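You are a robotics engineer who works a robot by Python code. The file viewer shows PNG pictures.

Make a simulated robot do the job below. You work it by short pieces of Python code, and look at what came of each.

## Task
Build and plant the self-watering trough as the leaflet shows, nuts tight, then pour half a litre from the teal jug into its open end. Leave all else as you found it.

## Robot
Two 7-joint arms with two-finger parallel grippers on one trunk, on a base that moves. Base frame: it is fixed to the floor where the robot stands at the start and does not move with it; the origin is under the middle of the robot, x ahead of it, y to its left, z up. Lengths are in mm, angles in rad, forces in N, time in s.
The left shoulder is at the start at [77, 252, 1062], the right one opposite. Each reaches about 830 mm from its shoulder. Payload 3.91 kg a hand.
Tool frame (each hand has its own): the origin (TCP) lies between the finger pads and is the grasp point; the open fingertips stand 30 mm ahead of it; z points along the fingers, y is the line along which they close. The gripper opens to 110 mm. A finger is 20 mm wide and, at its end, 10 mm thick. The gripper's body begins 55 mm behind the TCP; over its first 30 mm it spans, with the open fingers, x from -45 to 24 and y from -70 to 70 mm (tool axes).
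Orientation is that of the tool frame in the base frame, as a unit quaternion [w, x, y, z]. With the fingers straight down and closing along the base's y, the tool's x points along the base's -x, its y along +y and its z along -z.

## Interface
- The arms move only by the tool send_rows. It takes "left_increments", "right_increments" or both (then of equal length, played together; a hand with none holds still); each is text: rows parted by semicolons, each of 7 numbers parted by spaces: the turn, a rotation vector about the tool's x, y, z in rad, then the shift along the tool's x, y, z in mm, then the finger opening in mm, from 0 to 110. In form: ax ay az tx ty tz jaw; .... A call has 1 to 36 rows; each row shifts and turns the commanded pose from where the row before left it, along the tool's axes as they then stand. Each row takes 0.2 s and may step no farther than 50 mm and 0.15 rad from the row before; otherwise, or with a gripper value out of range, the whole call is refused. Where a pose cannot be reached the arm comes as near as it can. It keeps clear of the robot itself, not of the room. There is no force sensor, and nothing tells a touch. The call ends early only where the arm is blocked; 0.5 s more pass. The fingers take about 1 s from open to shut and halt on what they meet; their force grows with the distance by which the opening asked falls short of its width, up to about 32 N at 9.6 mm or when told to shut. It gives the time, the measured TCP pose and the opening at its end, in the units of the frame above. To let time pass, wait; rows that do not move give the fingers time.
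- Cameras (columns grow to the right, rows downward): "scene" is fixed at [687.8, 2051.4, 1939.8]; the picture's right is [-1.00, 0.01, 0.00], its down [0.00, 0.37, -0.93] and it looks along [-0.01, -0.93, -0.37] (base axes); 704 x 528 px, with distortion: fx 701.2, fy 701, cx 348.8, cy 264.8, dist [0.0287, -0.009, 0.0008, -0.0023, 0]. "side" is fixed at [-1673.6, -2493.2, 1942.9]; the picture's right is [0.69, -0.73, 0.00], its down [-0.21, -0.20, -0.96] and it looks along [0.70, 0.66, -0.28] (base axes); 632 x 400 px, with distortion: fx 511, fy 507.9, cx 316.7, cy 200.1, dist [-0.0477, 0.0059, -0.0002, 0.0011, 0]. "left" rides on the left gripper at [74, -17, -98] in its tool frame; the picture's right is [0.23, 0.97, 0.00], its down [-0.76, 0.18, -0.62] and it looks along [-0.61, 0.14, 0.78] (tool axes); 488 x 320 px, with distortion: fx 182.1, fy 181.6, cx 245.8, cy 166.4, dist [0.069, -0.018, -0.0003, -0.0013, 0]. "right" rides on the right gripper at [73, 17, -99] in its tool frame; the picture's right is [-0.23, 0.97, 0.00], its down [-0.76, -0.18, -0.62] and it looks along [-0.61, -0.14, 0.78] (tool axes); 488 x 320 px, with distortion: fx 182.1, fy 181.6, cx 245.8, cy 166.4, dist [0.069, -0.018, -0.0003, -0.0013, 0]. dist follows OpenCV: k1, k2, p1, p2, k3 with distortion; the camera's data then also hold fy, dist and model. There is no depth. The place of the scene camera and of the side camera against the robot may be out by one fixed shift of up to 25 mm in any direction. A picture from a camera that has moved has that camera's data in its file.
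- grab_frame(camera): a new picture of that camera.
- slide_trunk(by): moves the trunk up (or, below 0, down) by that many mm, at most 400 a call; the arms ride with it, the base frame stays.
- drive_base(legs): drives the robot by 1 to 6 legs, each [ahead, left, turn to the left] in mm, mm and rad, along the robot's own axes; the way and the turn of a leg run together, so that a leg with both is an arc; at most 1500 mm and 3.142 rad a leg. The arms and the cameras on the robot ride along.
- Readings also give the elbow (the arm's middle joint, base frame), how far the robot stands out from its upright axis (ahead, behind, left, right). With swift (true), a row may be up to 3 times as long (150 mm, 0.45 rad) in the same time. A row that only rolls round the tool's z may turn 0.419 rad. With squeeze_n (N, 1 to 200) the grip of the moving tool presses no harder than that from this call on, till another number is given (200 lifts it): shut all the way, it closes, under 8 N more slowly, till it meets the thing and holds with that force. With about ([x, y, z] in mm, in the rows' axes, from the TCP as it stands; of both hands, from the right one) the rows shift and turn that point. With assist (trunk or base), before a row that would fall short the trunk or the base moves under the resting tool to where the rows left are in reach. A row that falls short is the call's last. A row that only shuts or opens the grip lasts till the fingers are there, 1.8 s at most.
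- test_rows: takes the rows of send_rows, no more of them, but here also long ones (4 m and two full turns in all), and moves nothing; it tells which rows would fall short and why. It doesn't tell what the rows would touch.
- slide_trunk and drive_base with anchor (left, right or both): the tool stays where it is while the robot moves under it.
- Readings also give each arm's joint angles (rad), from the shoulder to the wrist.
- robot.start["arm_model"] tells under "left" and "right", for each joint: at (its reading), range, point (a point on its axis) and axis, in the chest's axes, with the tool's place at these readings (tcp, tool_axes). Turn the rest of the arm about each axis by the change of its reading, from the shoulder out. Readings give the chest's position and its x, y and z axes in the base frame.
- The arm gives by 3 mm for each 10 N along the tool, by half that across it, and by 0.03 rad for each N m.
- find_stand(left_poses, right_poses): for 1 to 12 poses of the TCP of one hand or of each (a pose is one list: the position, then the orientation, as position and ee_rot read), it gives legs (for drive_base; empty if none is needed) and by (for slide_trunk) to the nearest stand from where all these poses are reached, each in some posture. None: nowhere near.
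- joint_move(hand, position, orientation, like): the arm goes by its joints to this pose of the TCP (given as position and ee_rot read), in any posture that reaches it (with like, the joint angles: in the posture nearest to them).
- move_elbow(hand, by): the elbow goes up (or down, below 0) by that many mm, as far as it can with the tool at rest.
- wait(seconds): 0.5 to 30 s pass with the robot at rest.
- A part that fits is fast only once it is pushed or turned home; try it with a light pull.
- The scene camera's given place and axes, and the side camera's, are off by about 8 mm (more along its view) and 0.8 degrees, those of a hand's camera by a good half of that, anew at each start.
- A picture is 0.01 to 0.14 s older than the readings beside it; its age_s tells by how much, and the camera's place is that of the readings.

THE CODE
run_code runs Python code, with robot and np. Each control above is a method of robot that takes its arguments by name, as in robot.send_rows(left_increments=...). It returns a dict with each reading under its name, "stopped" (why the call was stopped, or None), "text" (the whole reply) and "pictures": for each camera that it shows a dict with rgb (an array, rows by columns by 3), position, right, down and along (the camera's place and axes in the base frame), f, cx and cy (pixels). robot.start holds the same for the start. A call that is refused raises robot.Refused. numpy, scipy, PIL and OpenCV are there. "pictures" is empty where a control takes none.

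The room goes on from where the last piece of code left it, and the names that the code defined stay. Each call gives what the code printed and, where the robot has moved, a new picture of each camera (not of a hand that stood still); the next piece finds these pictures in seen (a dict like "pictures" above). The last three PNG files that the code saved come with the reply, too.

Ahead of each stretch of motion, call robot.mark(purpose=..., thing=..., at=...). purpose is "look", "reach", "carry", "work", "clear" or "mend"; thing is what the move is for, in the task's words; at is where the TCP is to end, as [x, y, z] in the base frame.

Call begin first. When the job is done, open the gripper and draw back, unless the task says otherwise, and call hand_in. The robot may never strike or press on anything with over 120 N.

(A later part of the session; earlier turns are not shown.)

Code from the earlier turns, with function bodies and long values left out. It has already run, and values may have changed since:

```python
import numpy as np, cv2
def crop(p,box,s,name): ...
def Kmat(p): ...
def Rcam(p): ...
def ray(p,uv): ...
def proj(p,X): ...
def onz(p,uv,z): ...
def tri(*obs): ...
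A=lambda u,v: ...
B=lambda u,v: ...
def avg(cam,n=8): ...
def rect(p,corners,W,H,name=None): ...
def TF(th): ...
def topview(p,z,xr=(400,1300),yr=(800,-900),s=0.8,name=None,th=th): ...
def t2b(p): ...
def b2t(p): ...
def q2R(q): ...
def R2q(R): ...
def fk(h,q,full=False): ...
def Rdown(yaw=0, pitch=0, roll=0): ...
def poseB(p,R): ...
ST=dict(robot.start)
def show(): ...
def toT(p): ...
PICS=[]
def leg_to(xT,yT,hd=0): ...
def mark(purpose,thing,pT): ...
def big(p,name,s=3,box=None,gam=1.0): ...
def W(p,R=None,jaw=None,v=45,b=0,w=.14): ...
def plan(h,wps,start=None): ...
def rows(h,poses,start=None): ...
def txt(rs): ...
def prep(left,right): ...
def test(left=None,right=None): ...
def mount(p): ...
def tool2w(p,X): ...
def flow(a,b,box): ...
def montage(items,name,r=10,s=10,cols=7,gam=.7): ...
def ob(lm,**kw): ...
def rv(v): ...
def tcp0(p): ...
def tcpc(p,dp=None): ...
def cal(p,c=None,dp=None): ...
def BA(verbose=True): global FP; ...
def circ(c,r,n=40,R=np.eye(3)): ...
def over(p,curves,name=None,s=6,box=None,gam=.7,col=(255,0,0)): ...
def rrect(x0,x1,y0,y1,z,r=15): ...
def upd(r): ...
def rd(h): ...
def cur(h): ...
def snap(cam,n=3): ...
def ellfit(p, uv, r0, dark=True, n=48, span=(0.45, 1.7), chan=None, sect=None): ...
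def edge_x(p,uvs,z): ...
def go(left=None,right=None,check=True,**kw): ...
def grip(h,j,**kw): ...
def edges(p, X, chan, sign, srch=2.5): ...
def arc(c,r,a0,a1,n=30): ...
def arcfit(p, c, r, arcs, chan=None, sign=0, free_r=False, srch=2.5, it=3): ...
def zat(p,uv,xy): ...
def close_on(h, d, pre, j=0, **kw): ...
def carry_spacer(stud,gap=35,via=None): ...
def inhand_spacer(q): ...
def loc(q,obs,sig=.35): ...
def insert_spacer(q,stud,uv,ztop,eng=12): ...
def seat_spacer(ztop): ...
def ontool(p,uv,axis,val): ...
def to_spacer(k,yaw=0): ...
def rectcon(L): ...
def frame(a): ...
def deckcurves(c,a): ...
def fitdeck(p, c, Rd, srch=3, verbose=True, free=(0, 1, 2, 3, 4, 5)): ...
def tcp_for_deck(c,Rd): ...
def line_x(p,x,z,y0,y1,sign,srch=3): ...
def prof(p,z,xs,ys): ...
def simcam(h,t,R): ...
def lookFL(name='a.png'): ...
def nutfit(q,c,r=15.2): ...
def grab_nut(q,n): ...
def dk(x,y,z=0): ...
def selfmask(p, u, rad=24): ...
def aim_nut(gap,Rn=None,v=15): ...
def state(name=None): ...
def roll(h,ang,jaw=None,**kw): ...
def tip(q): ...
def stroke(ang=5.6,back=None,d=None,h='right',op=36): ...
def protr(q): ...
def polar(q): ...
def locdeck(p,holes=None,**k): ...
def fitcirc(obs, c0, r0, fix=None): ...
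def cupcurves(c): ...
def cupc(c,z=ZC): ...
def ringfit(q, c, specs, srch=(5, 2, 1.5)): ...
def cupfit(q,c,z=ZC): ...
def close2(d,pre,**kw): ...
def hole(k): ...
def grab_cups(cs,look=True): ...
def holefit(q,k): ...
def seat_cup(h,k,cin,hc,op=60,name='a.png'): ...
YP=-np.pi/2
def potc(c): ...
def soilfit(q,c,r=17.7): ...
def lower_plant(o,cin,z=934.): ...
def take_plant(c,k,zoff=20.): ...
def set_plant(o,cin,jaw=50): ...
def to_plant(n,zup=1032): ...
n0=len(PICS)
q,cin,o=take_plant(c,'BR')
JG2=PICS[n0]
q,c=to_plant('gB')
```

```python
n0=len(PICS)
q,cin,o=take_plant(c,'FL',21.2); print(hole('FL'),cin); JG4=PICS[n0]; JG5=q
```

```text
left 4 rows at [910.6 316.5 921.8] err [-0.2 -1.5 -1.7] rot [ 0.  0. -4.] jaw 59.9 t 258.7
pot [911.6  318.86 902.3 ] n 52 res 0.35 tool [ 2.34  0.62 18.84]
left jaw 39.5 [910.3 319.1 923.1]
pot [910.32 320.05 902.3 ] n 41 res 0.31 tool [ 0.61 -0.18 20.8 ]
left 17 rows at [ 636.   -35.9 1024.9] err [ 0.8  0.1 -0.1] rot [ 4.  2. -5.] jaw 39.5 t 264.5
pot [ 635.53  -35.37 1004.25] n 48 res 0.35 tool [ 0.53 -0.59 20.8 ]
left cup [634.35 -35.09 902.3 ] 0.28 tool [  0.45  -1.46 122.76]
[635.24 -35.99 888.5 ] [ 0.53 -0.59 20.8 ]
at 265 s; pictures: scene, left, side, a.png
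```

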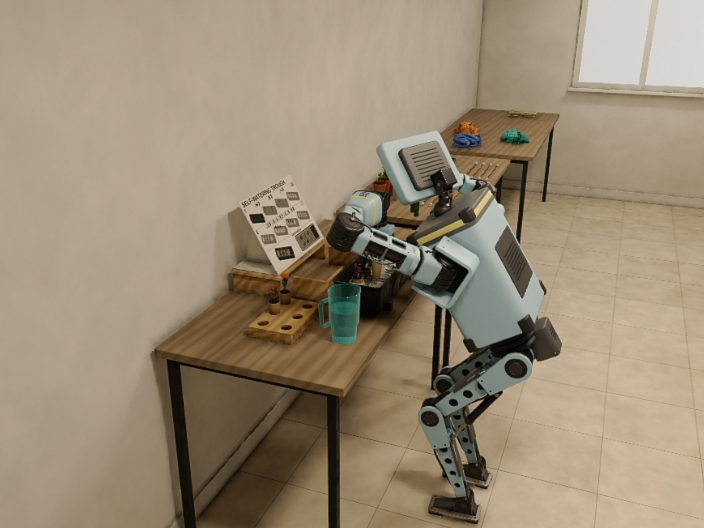

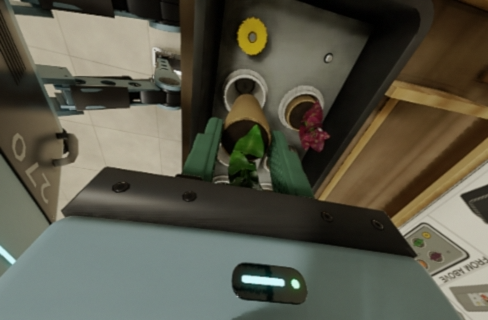

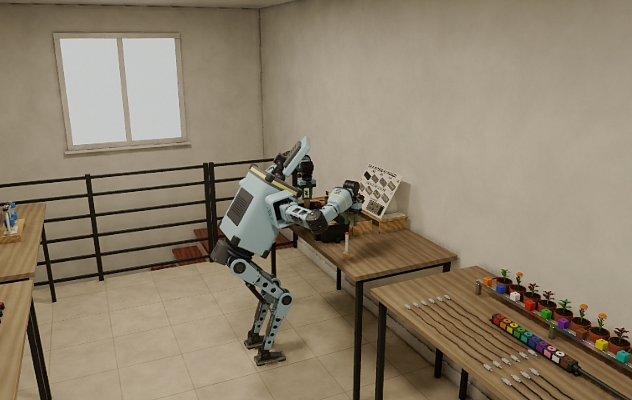

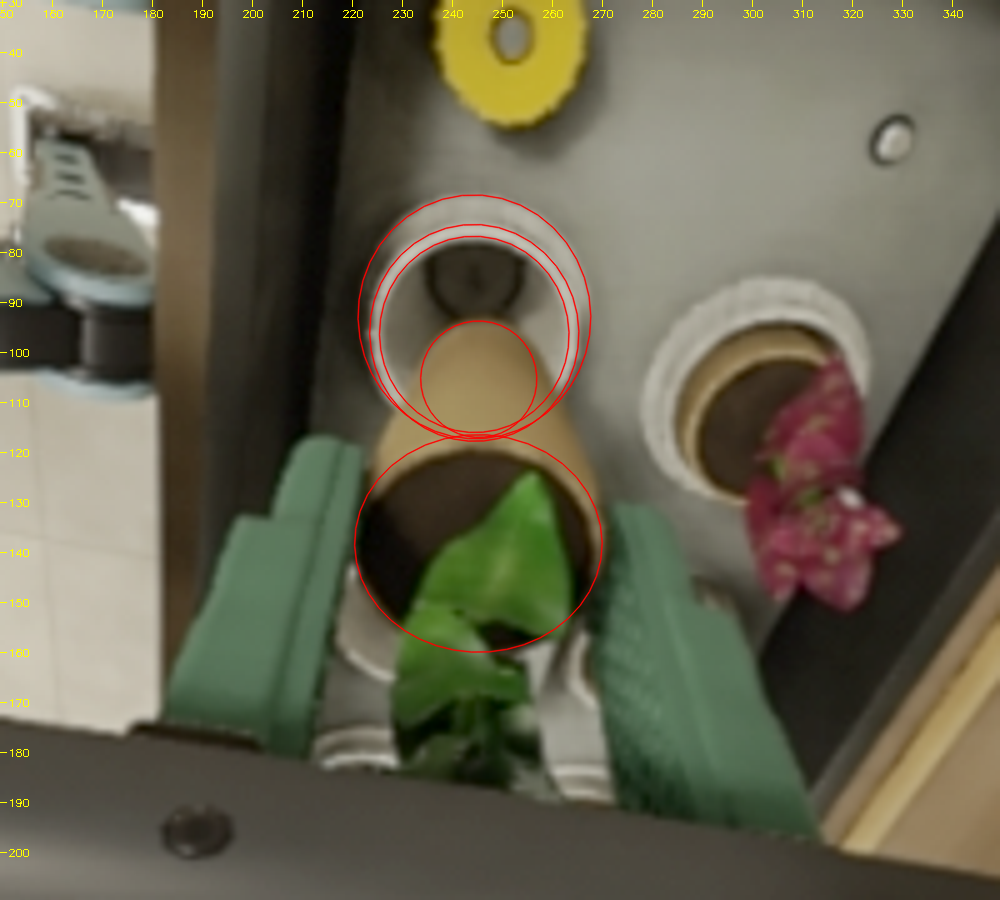

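```python
o[0]+=0.4
set_plant(o,cin,46)
```

```text
left 6 rows at [634.5 -37.  936.5] err [-0.8 -1.4  0.9] rot [-4.  1. -2.] jaw 39.5 t 266.1
top [634.1 -36.4 916.4] cup [634.7 -35.1 902.3]
left jaw 45.3 [634.6 -36.8 936.6]
pot [634.67 -34.59 916.4 ] n 54 res 0.15 tool [ 2.13  0.39 19.82]
at 267 s; pictures: scene, left, side, a.png, b.png
```

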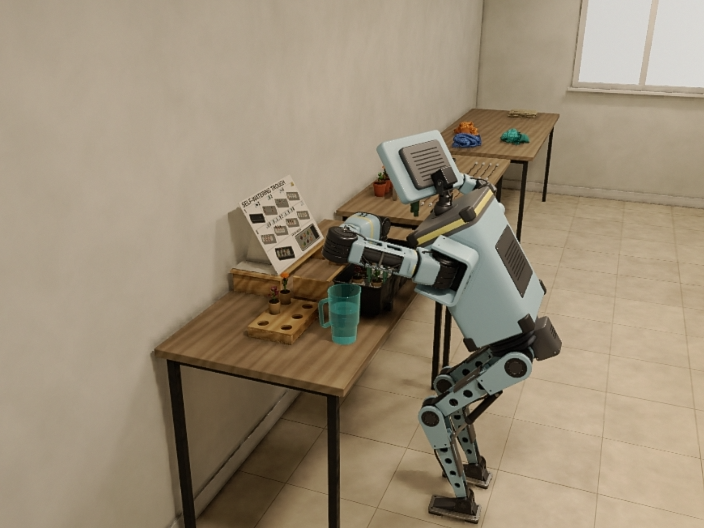

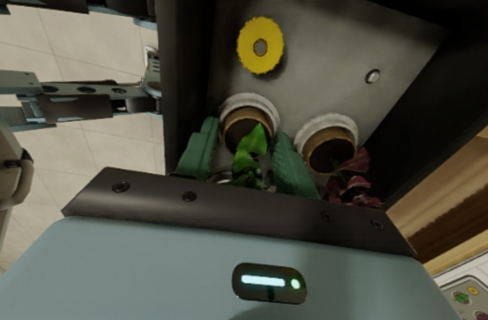

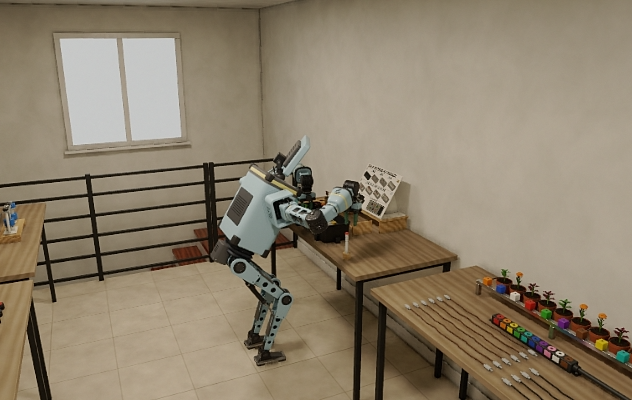

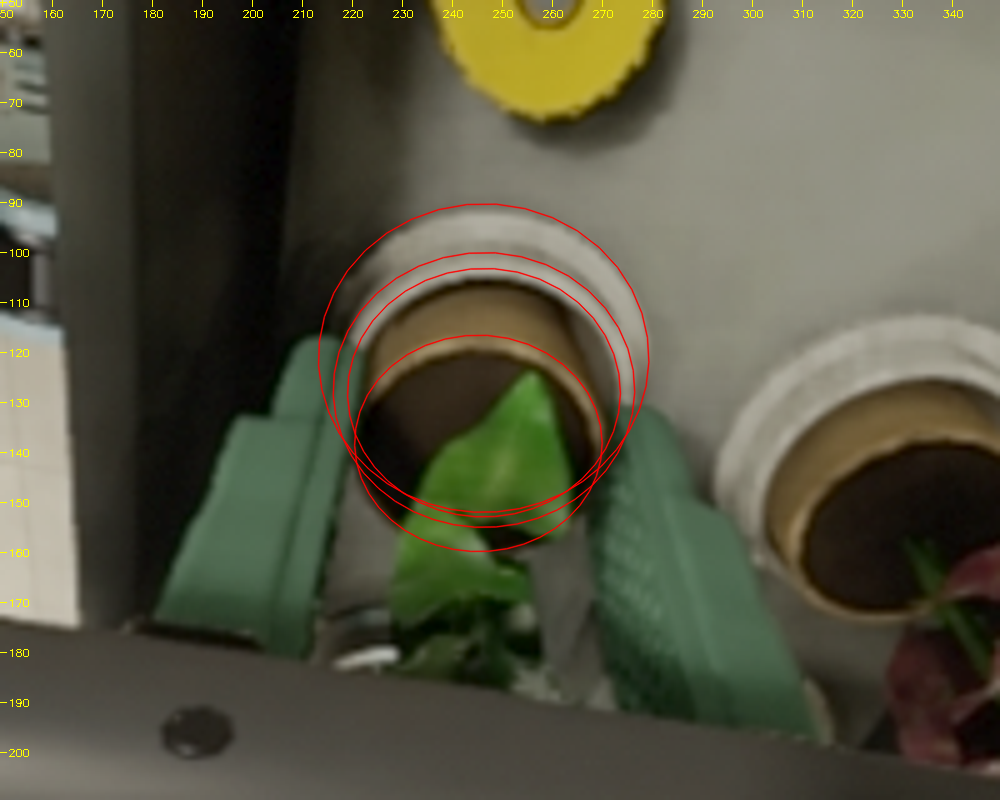

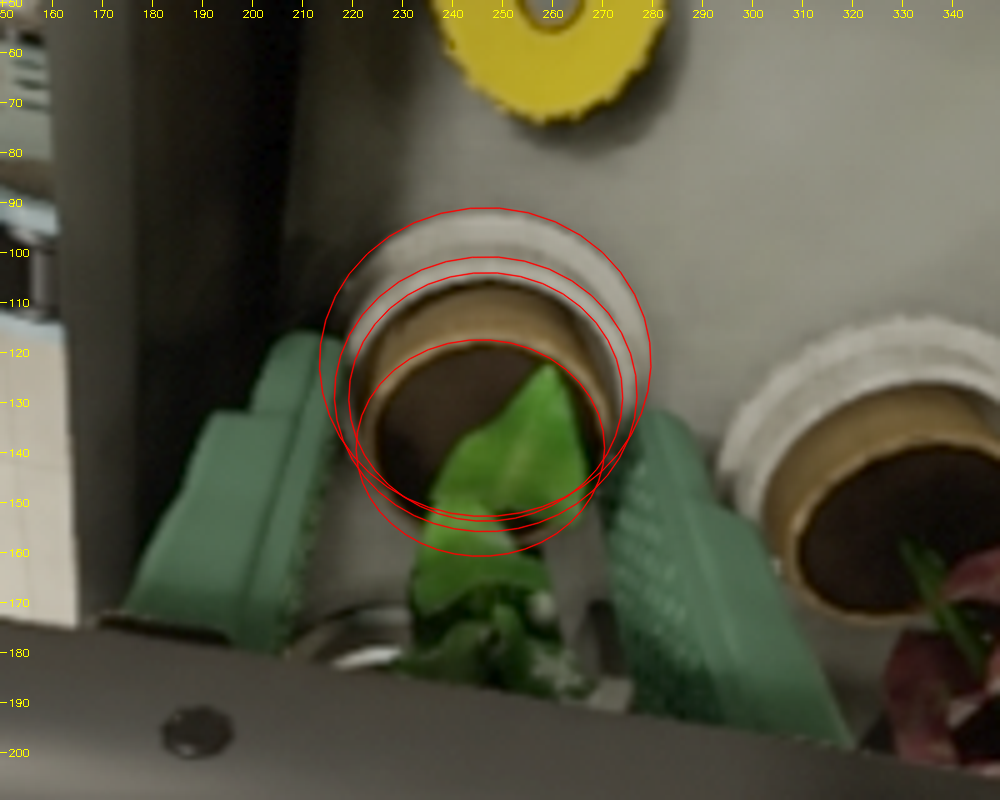

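```python
q,c=to_plant('pB'); JG6=q
```

```text
left 14 rows at [ 911.9  234.9 1007.1] err [0.9 0.7 2.1] rot [-5.  3.  1.] jaw 59.7 t 270.1
pot [911.28 233.69 902.3 ] n 38 res 0.11 tool [ -1.31  -0.61 104.77]
left [ 912.1  235.5 1007.1] z [-0.   -0.01 -1.  ] y [ 1.  0. -0.] jaw 59.7 q [2.412, 0.7, -1.63, 1.103, 1.714, -1.77, -1.157] elb [ 625.  330. 1134.]
right [ 661.2 -586.7 1023.3] z [ 0.01 -0.   -1.  ] y [ 0.51 -0.86  0.01] jaw 44.4 q [2.344, 1.518, -1.29, 1.984, -1.358, 2.004, -0.023] elb [ 403. -695. 1077.]
base [ 288.2 -113.9    0. ] -0.003 chest [ 345. -112. 1070.] t 270.1
at 270 s; pictures: scene, left, side, a.png
```

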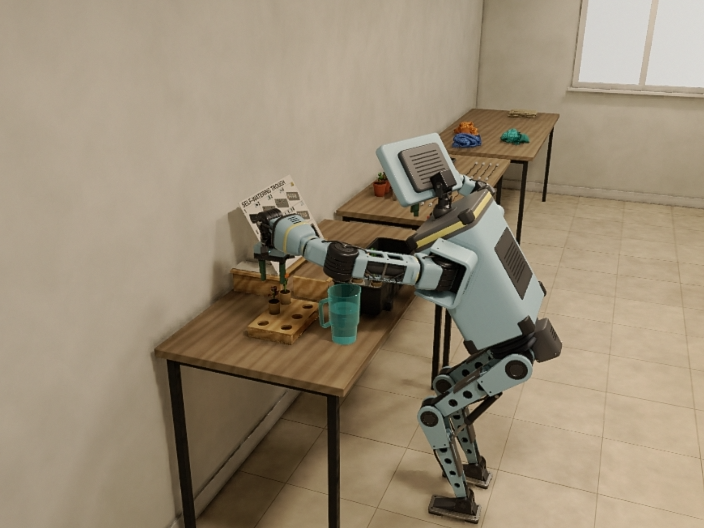

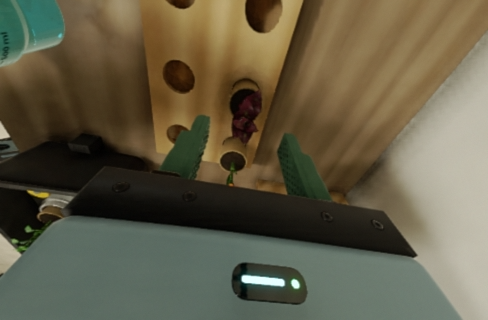

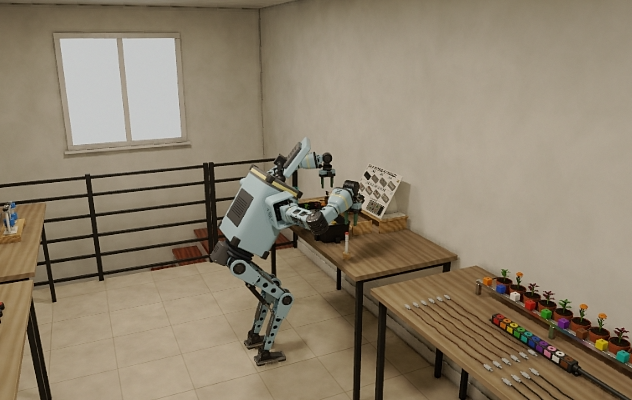

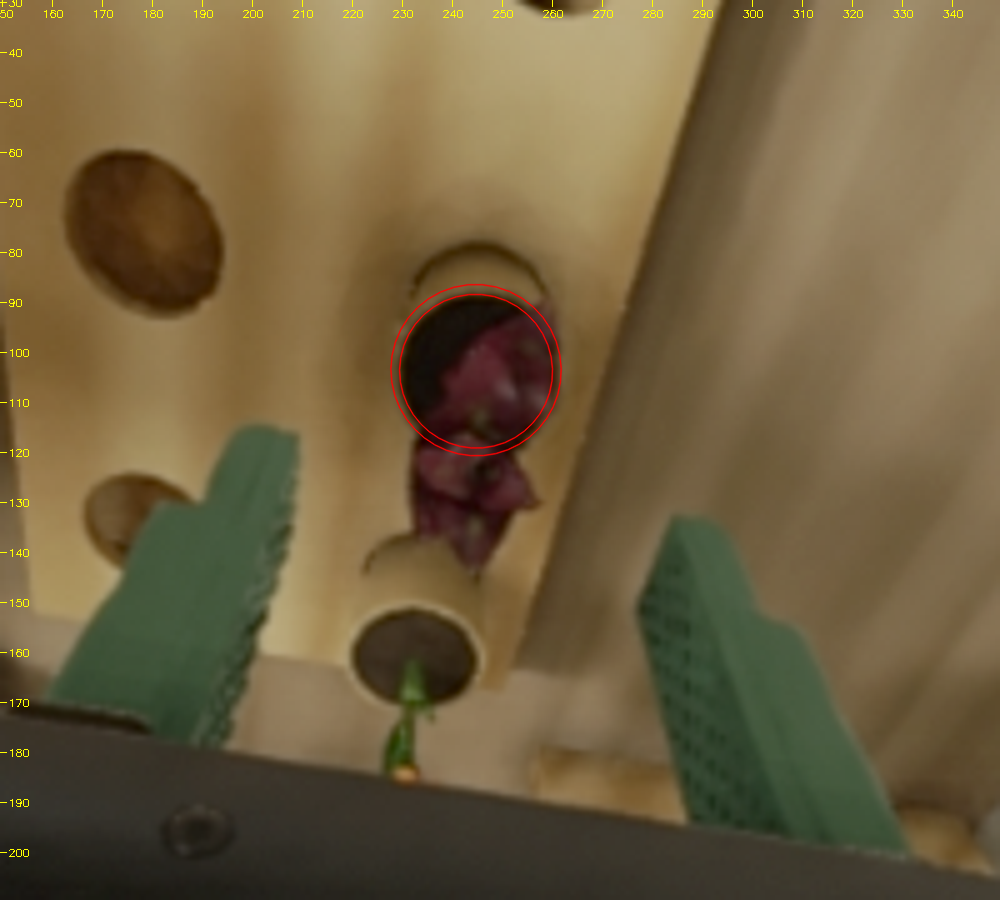

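```python
n0=len(PICS)
q,cin,o=take_plant(c,'FM',21.0); print(hole('FM'),cin); JG7=PICS[n0]; JG8=q
big(JG7,'b.png',6,(0,0,120,120),.8)
```

```text
left 4 rows at [909.8 232.9 921. ] err [-1.5 -0.7 -2.3] rot [ 6. -2. -9.] jaw 59.7 t 271.3
pot [910.63 234.32 902.3 ] n 47 res 0.4 tool [ 1.62  0.77 18.31]
left jaw 40.2 [912.3 234.6 925.9]
pot [909.58 233.05 902.3 ] n 28 res 0.37 tool [-1.78 -2.93 22.81]
left 17 rows at [ 632.3 -119.6 1025.8] err [-2.   1.4  0.8] rot [-1. -2. -6.] jaw 40.2 t 277.1
pot [ 631.05 -120.47 1003.03] n 42 res 0.29 tool [-0.77 -1.3  22.81]
left cup [ 634.   -120.68  902.3 ] 0.48 tool [ -1.02   1.5  123.55]
[ 634.3  -120.98  888.5 ] [-0.77 -1.3  22.81]
at 277 s; pictures: scene, left, side, a.png, b.png
```

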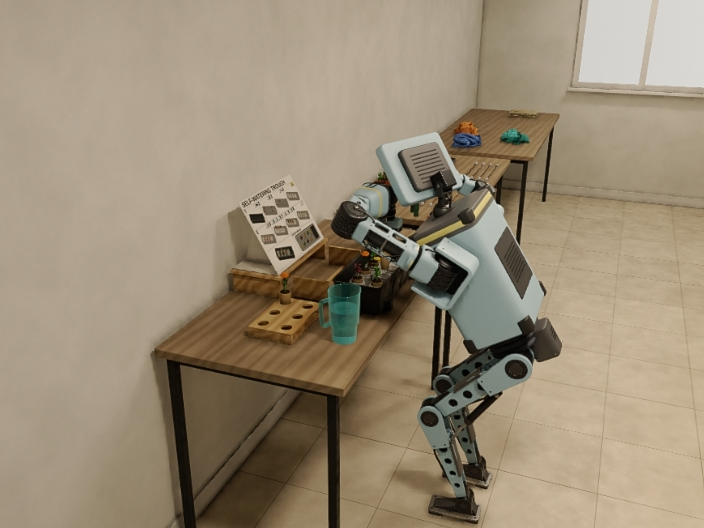

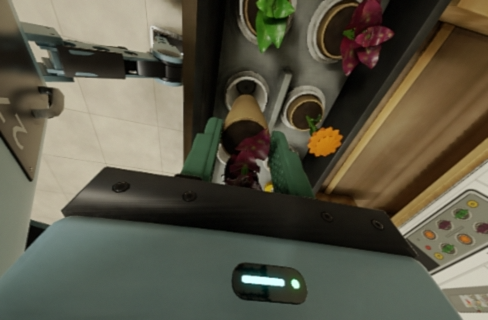

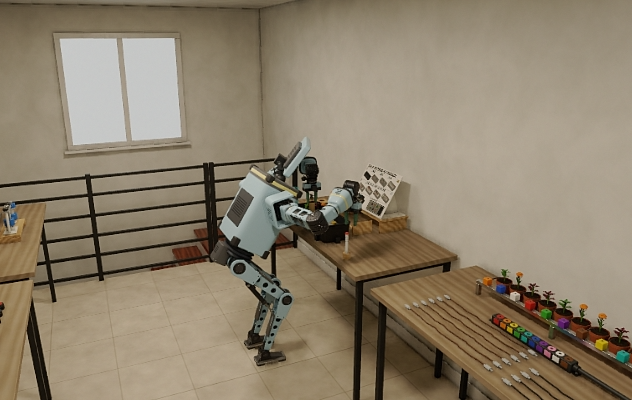

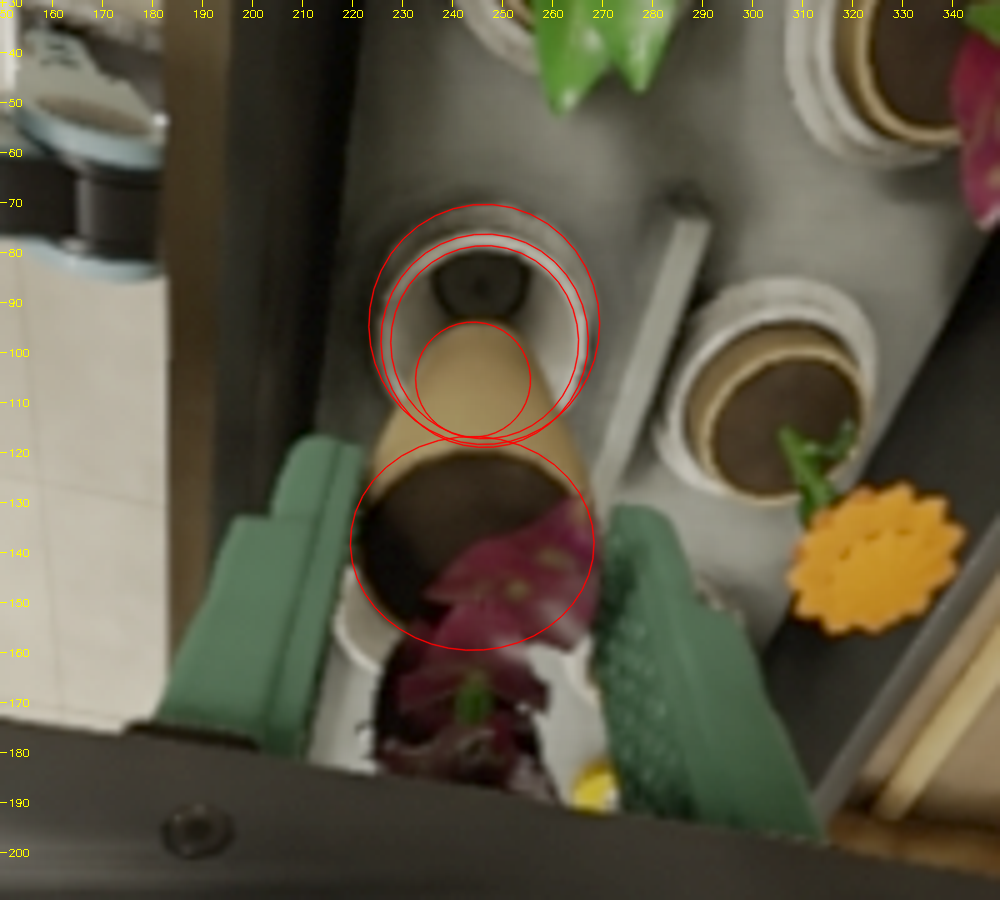

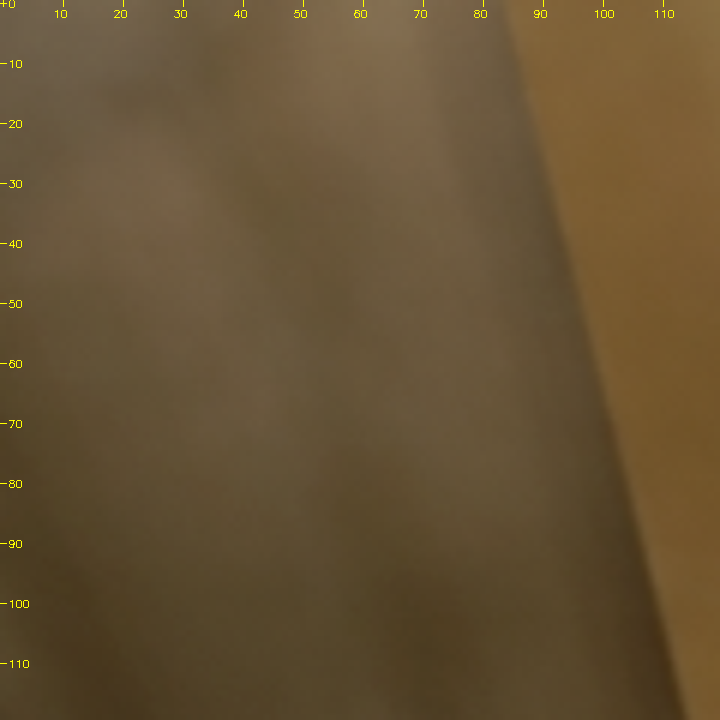

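```python
cin[1]=0; o[0]=633.1
set_plant(o,cin,44.5)
```

```text
left 5 rows at [ 634.5 -120.8  938.2] err [ 1.4 -0.9  0.6] rot [ 1. -3.  5.] jaw 40.2 t 278.5
top [ 634.5 -121.2  915.6] cup [ 633.1 -120.7  902.3]
left jaw 44.1 [ 634.4 -120.9  938.1]
pot [ 633.74 -119.87  915.57] n 42 res 0.23 tool [ 0.63 -0.71 22.72]
at 279 s; pictures: scene, left, side, a.png, b.png
```

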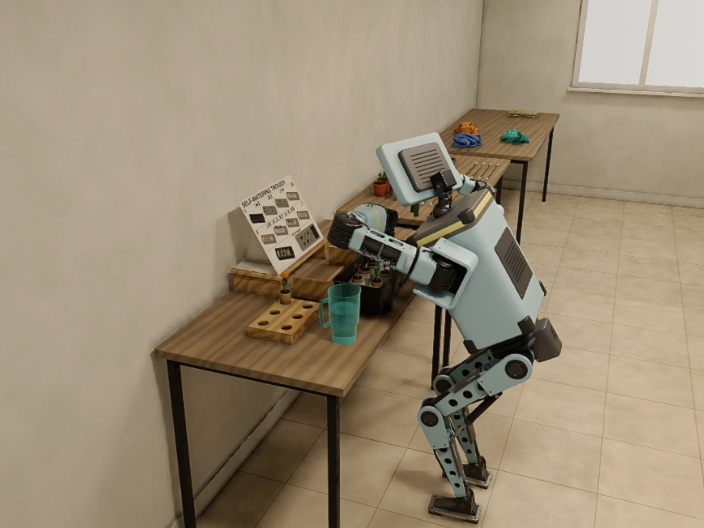

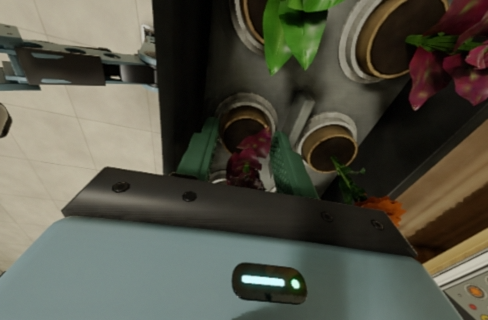

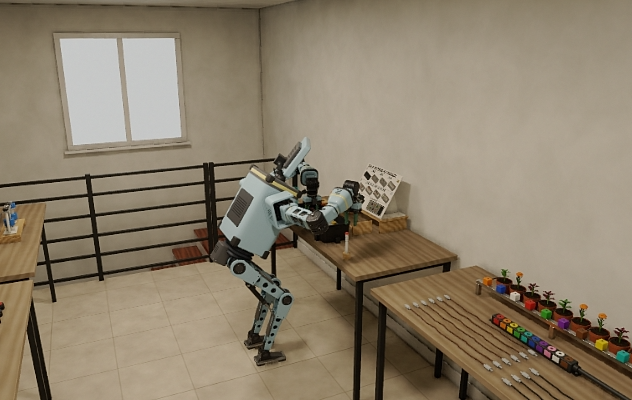

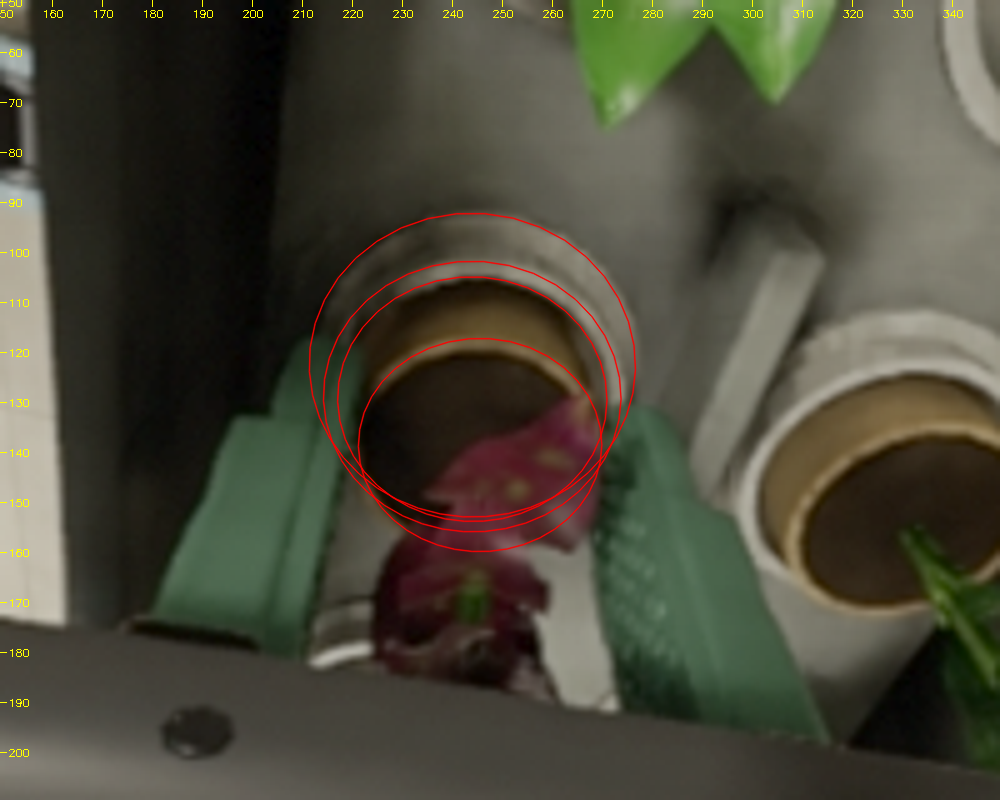

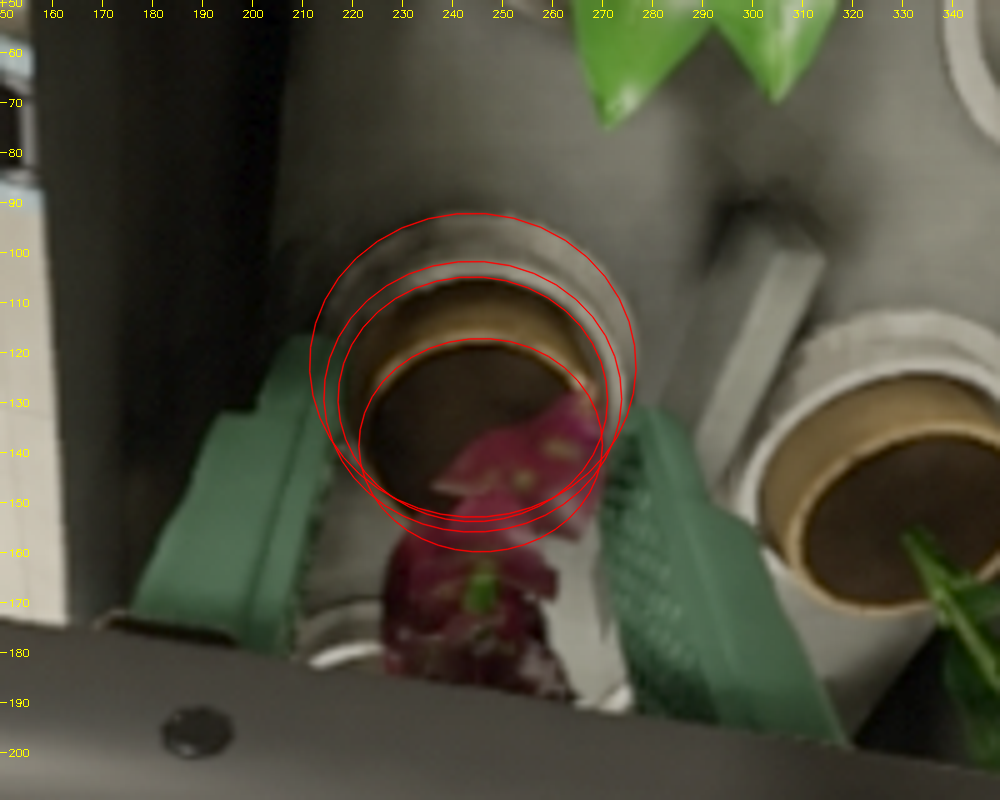

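```python
q,c=to_plant('oB'); JG9=q
```

```text
left 14 rows at [ 913.3  151.1 1000.3] err [ 1.8  1.6 -4.7] rot [-3.  2.  2.] jaw 59.5 t 282.5
pot [912.68 150.13 902.3 ] n 69 res 0.33 tool [-1.15 -0.93 98.37]
left [ 913.8  151.6 1000.7] z [-0. -0. -1.] y [ 1.  0. -0.] jaw 59.5 q [2.403, 0.579, -1.663, 1.168, 1.763, -1.712, -0.981] elb [ 642.  296. 1140.]
right [ 661.4 -586.5 1023.2] z [ 0.01 -0.   -1.  ] y [ 0.51 -0.86  0.01] jaw 44.4 q [2.327, 1.524, -1.297, 1.99, -1.367, 1.986, -0.026] elb [ 406. -697. 1083.]
base [ 288.3 -113.9    0. ] -0.003 chest [ 344. -114. 1075.] t 282.5
at 283 s; pictures: scene, left, side, a.png
```

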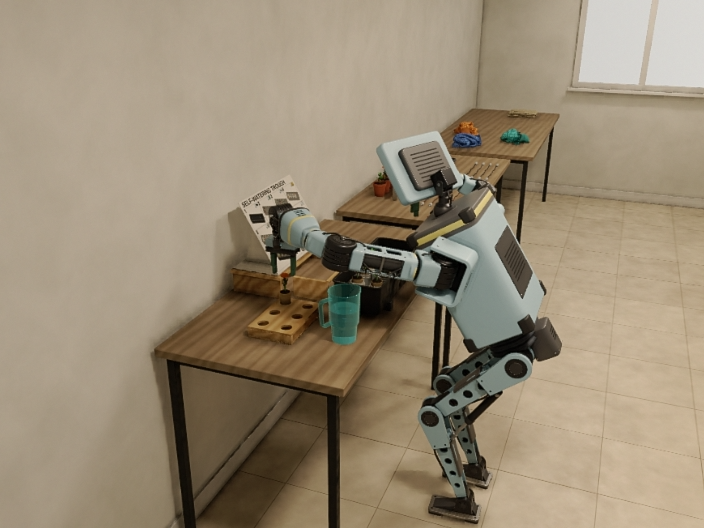

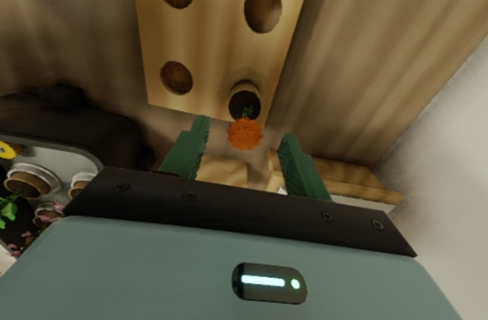

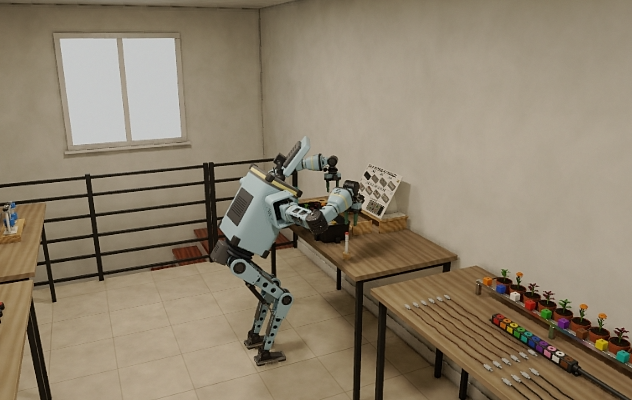

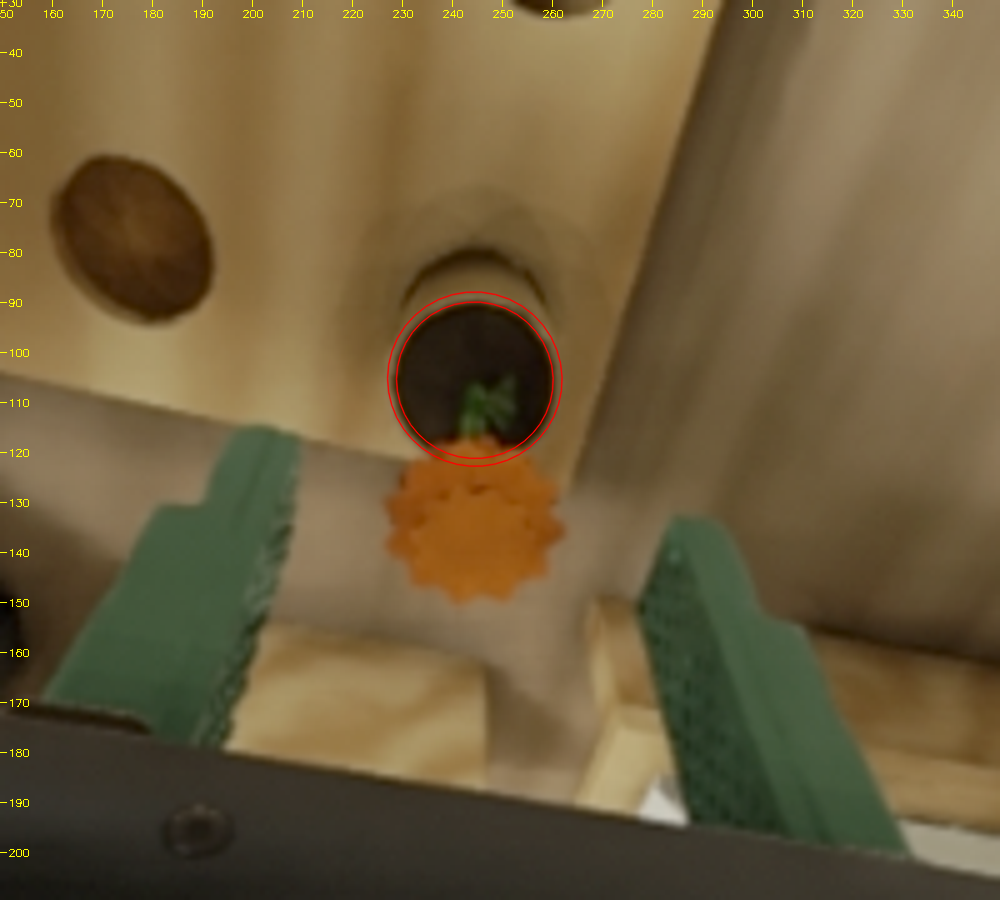

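```python
def take_plant(c,k,zoff=20.):
    go(left=[W([c[0],c[1],902.3+zoff+25],Rdown(YP),v=30),W([c[0],c[1],902.3+zoff],v=14)])
    q=snap('left'); c=soilfit(q,c)
    d=np.r_[c[:2],902.3+zoff]-cur('left')[0]; assert np.abs(d).max()<7,d
    close2({'left':d*.6},50,squeeze_n=11)
    q=snap('left'); c=soilfit(q,c); t,R=tcpc(q); cin=R.T@(c-t); h=hole(k)
    assert 33<ST['left_opening']<42 and cin[2]<25
    mark('carry','plant',[h[0],h[1],935])
    go(left=[W(t+[0,0,50],v=22,b=10),W([t[0],t[1],1097],b=30),W([h[0],h[1],1097],Rdown(YP),b=25),W([h[0],h[1],1025],v=30)])
    q=snap('left',4); t,R=tcpc(q); c=soilfit(q,t+R@cin); cin=R.T@(c-t)
    o=cupfit(q,h,902.3)
    over(q,[circ(c,19.7),circ(c-[0,0,76],13)]+cupc(o,902.3)[1:],'a.png',5,(150,30,350,210))
    return q,cin,o
q,cin,o=take_plant(c,'FR',19.5); print(hole('FR'),cin); JG10=q
```

```text
left 4 rows at [910.8 149.3 921.4] err [-1.9 -0.8 -0.4] rot [-3.  2.  2.] jaw 59.5 t 283.7
pot [911.87 150.03 902.3 ] n 61 res 0.34 tool [ 1.16  1.12 19.32]
left jaw 40.1 [911.8 147.9 922.9]
pot [912.39 148.88 902.3 ] n 63 res 1.01 tool [ 0.39  0.4  20.21]
left 17 rows at [ 631.3 -206.2 1023.6] err [-2.  -0.2 -1.4] rot [-1. -2.  1.] jaw 40.1 t 289.5
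pot [ 630.76 -205.52 1003.68] n 82 res 0.65 tool [ 0.66 -0.71 20.21]
left cup [ 632.68 -205.85  902.3 ] 0.49 tool [  0.43   1.15 121.59]
[ 633.37 -205.98  888.5 ] [ 0.66 -0.71 20.21]
at 289 s; pictures: scene, left, side, a.png
```

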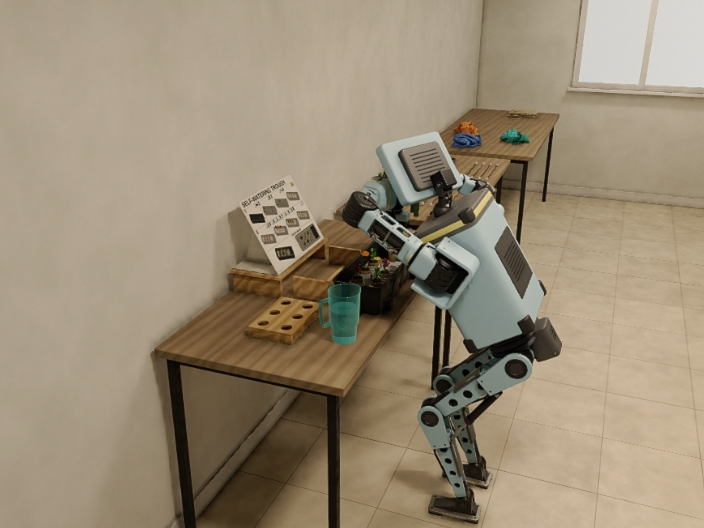

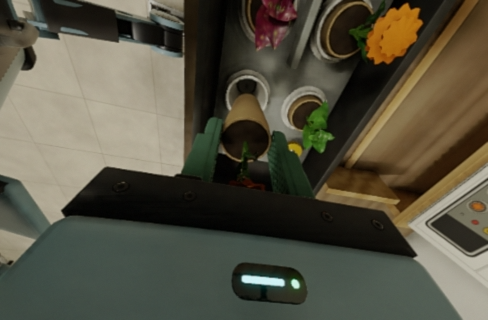

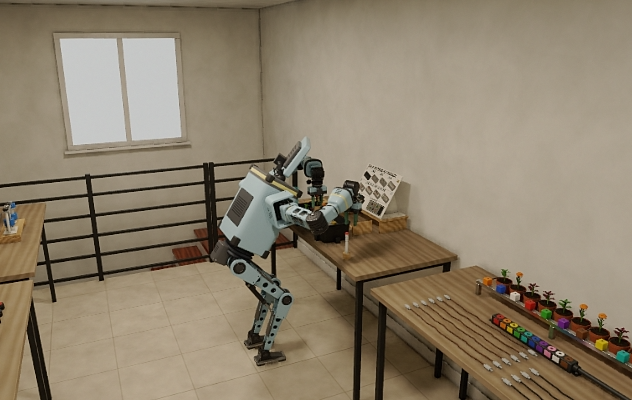

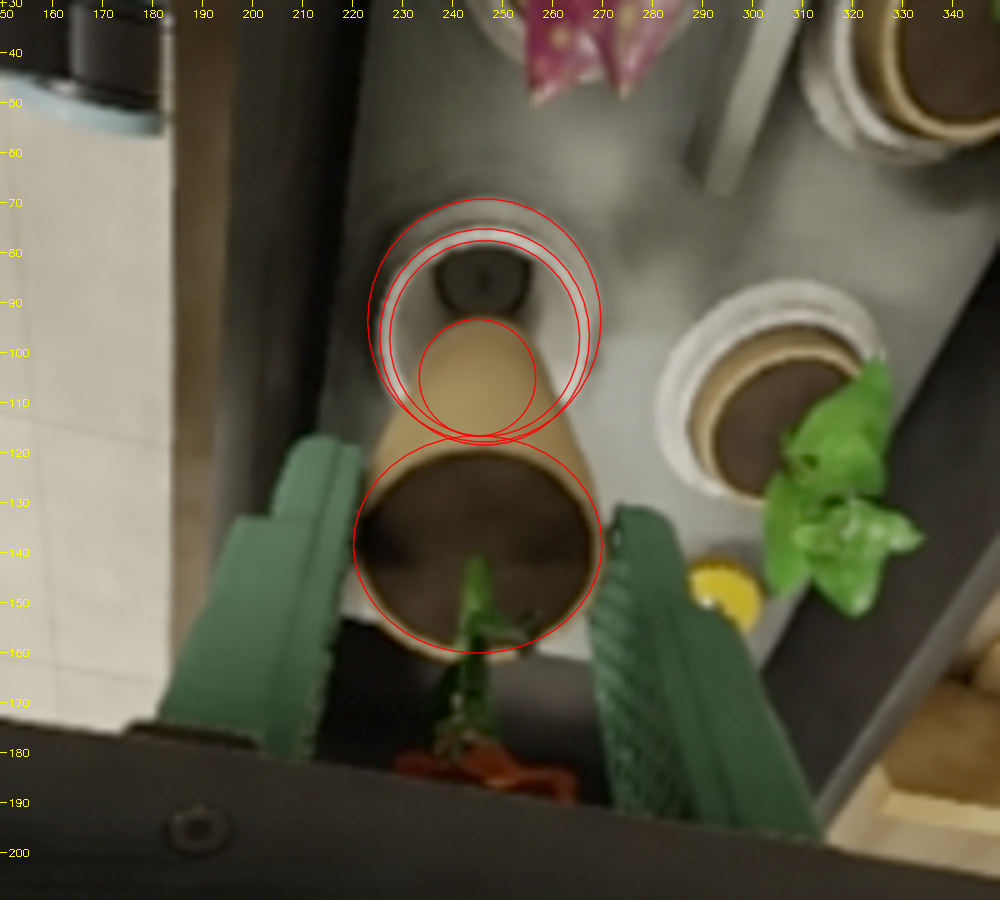

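```python
cin[1]=0; o[0]=632.3
set_plant(o,cin,46)
```

```text
left 5 rows at [ 632.4 -206.2  934.7] err [ 0.1  0.3 -0.3] rot [-1. -2.  1.] jaw 40.1 t 291.0
top [ 632.9 -205.8  914. ] cup [ 632.3 -205.9  902.3]
left jaw 46.1 [ 632.6 -205.9  934.9]
pot [ 632.81 -204.62  914.01] n 78 res 0.56 tool [ 1.4   0.61 20.88]
at 291 s; pictures: scene, left, side, a.png, b.png
```

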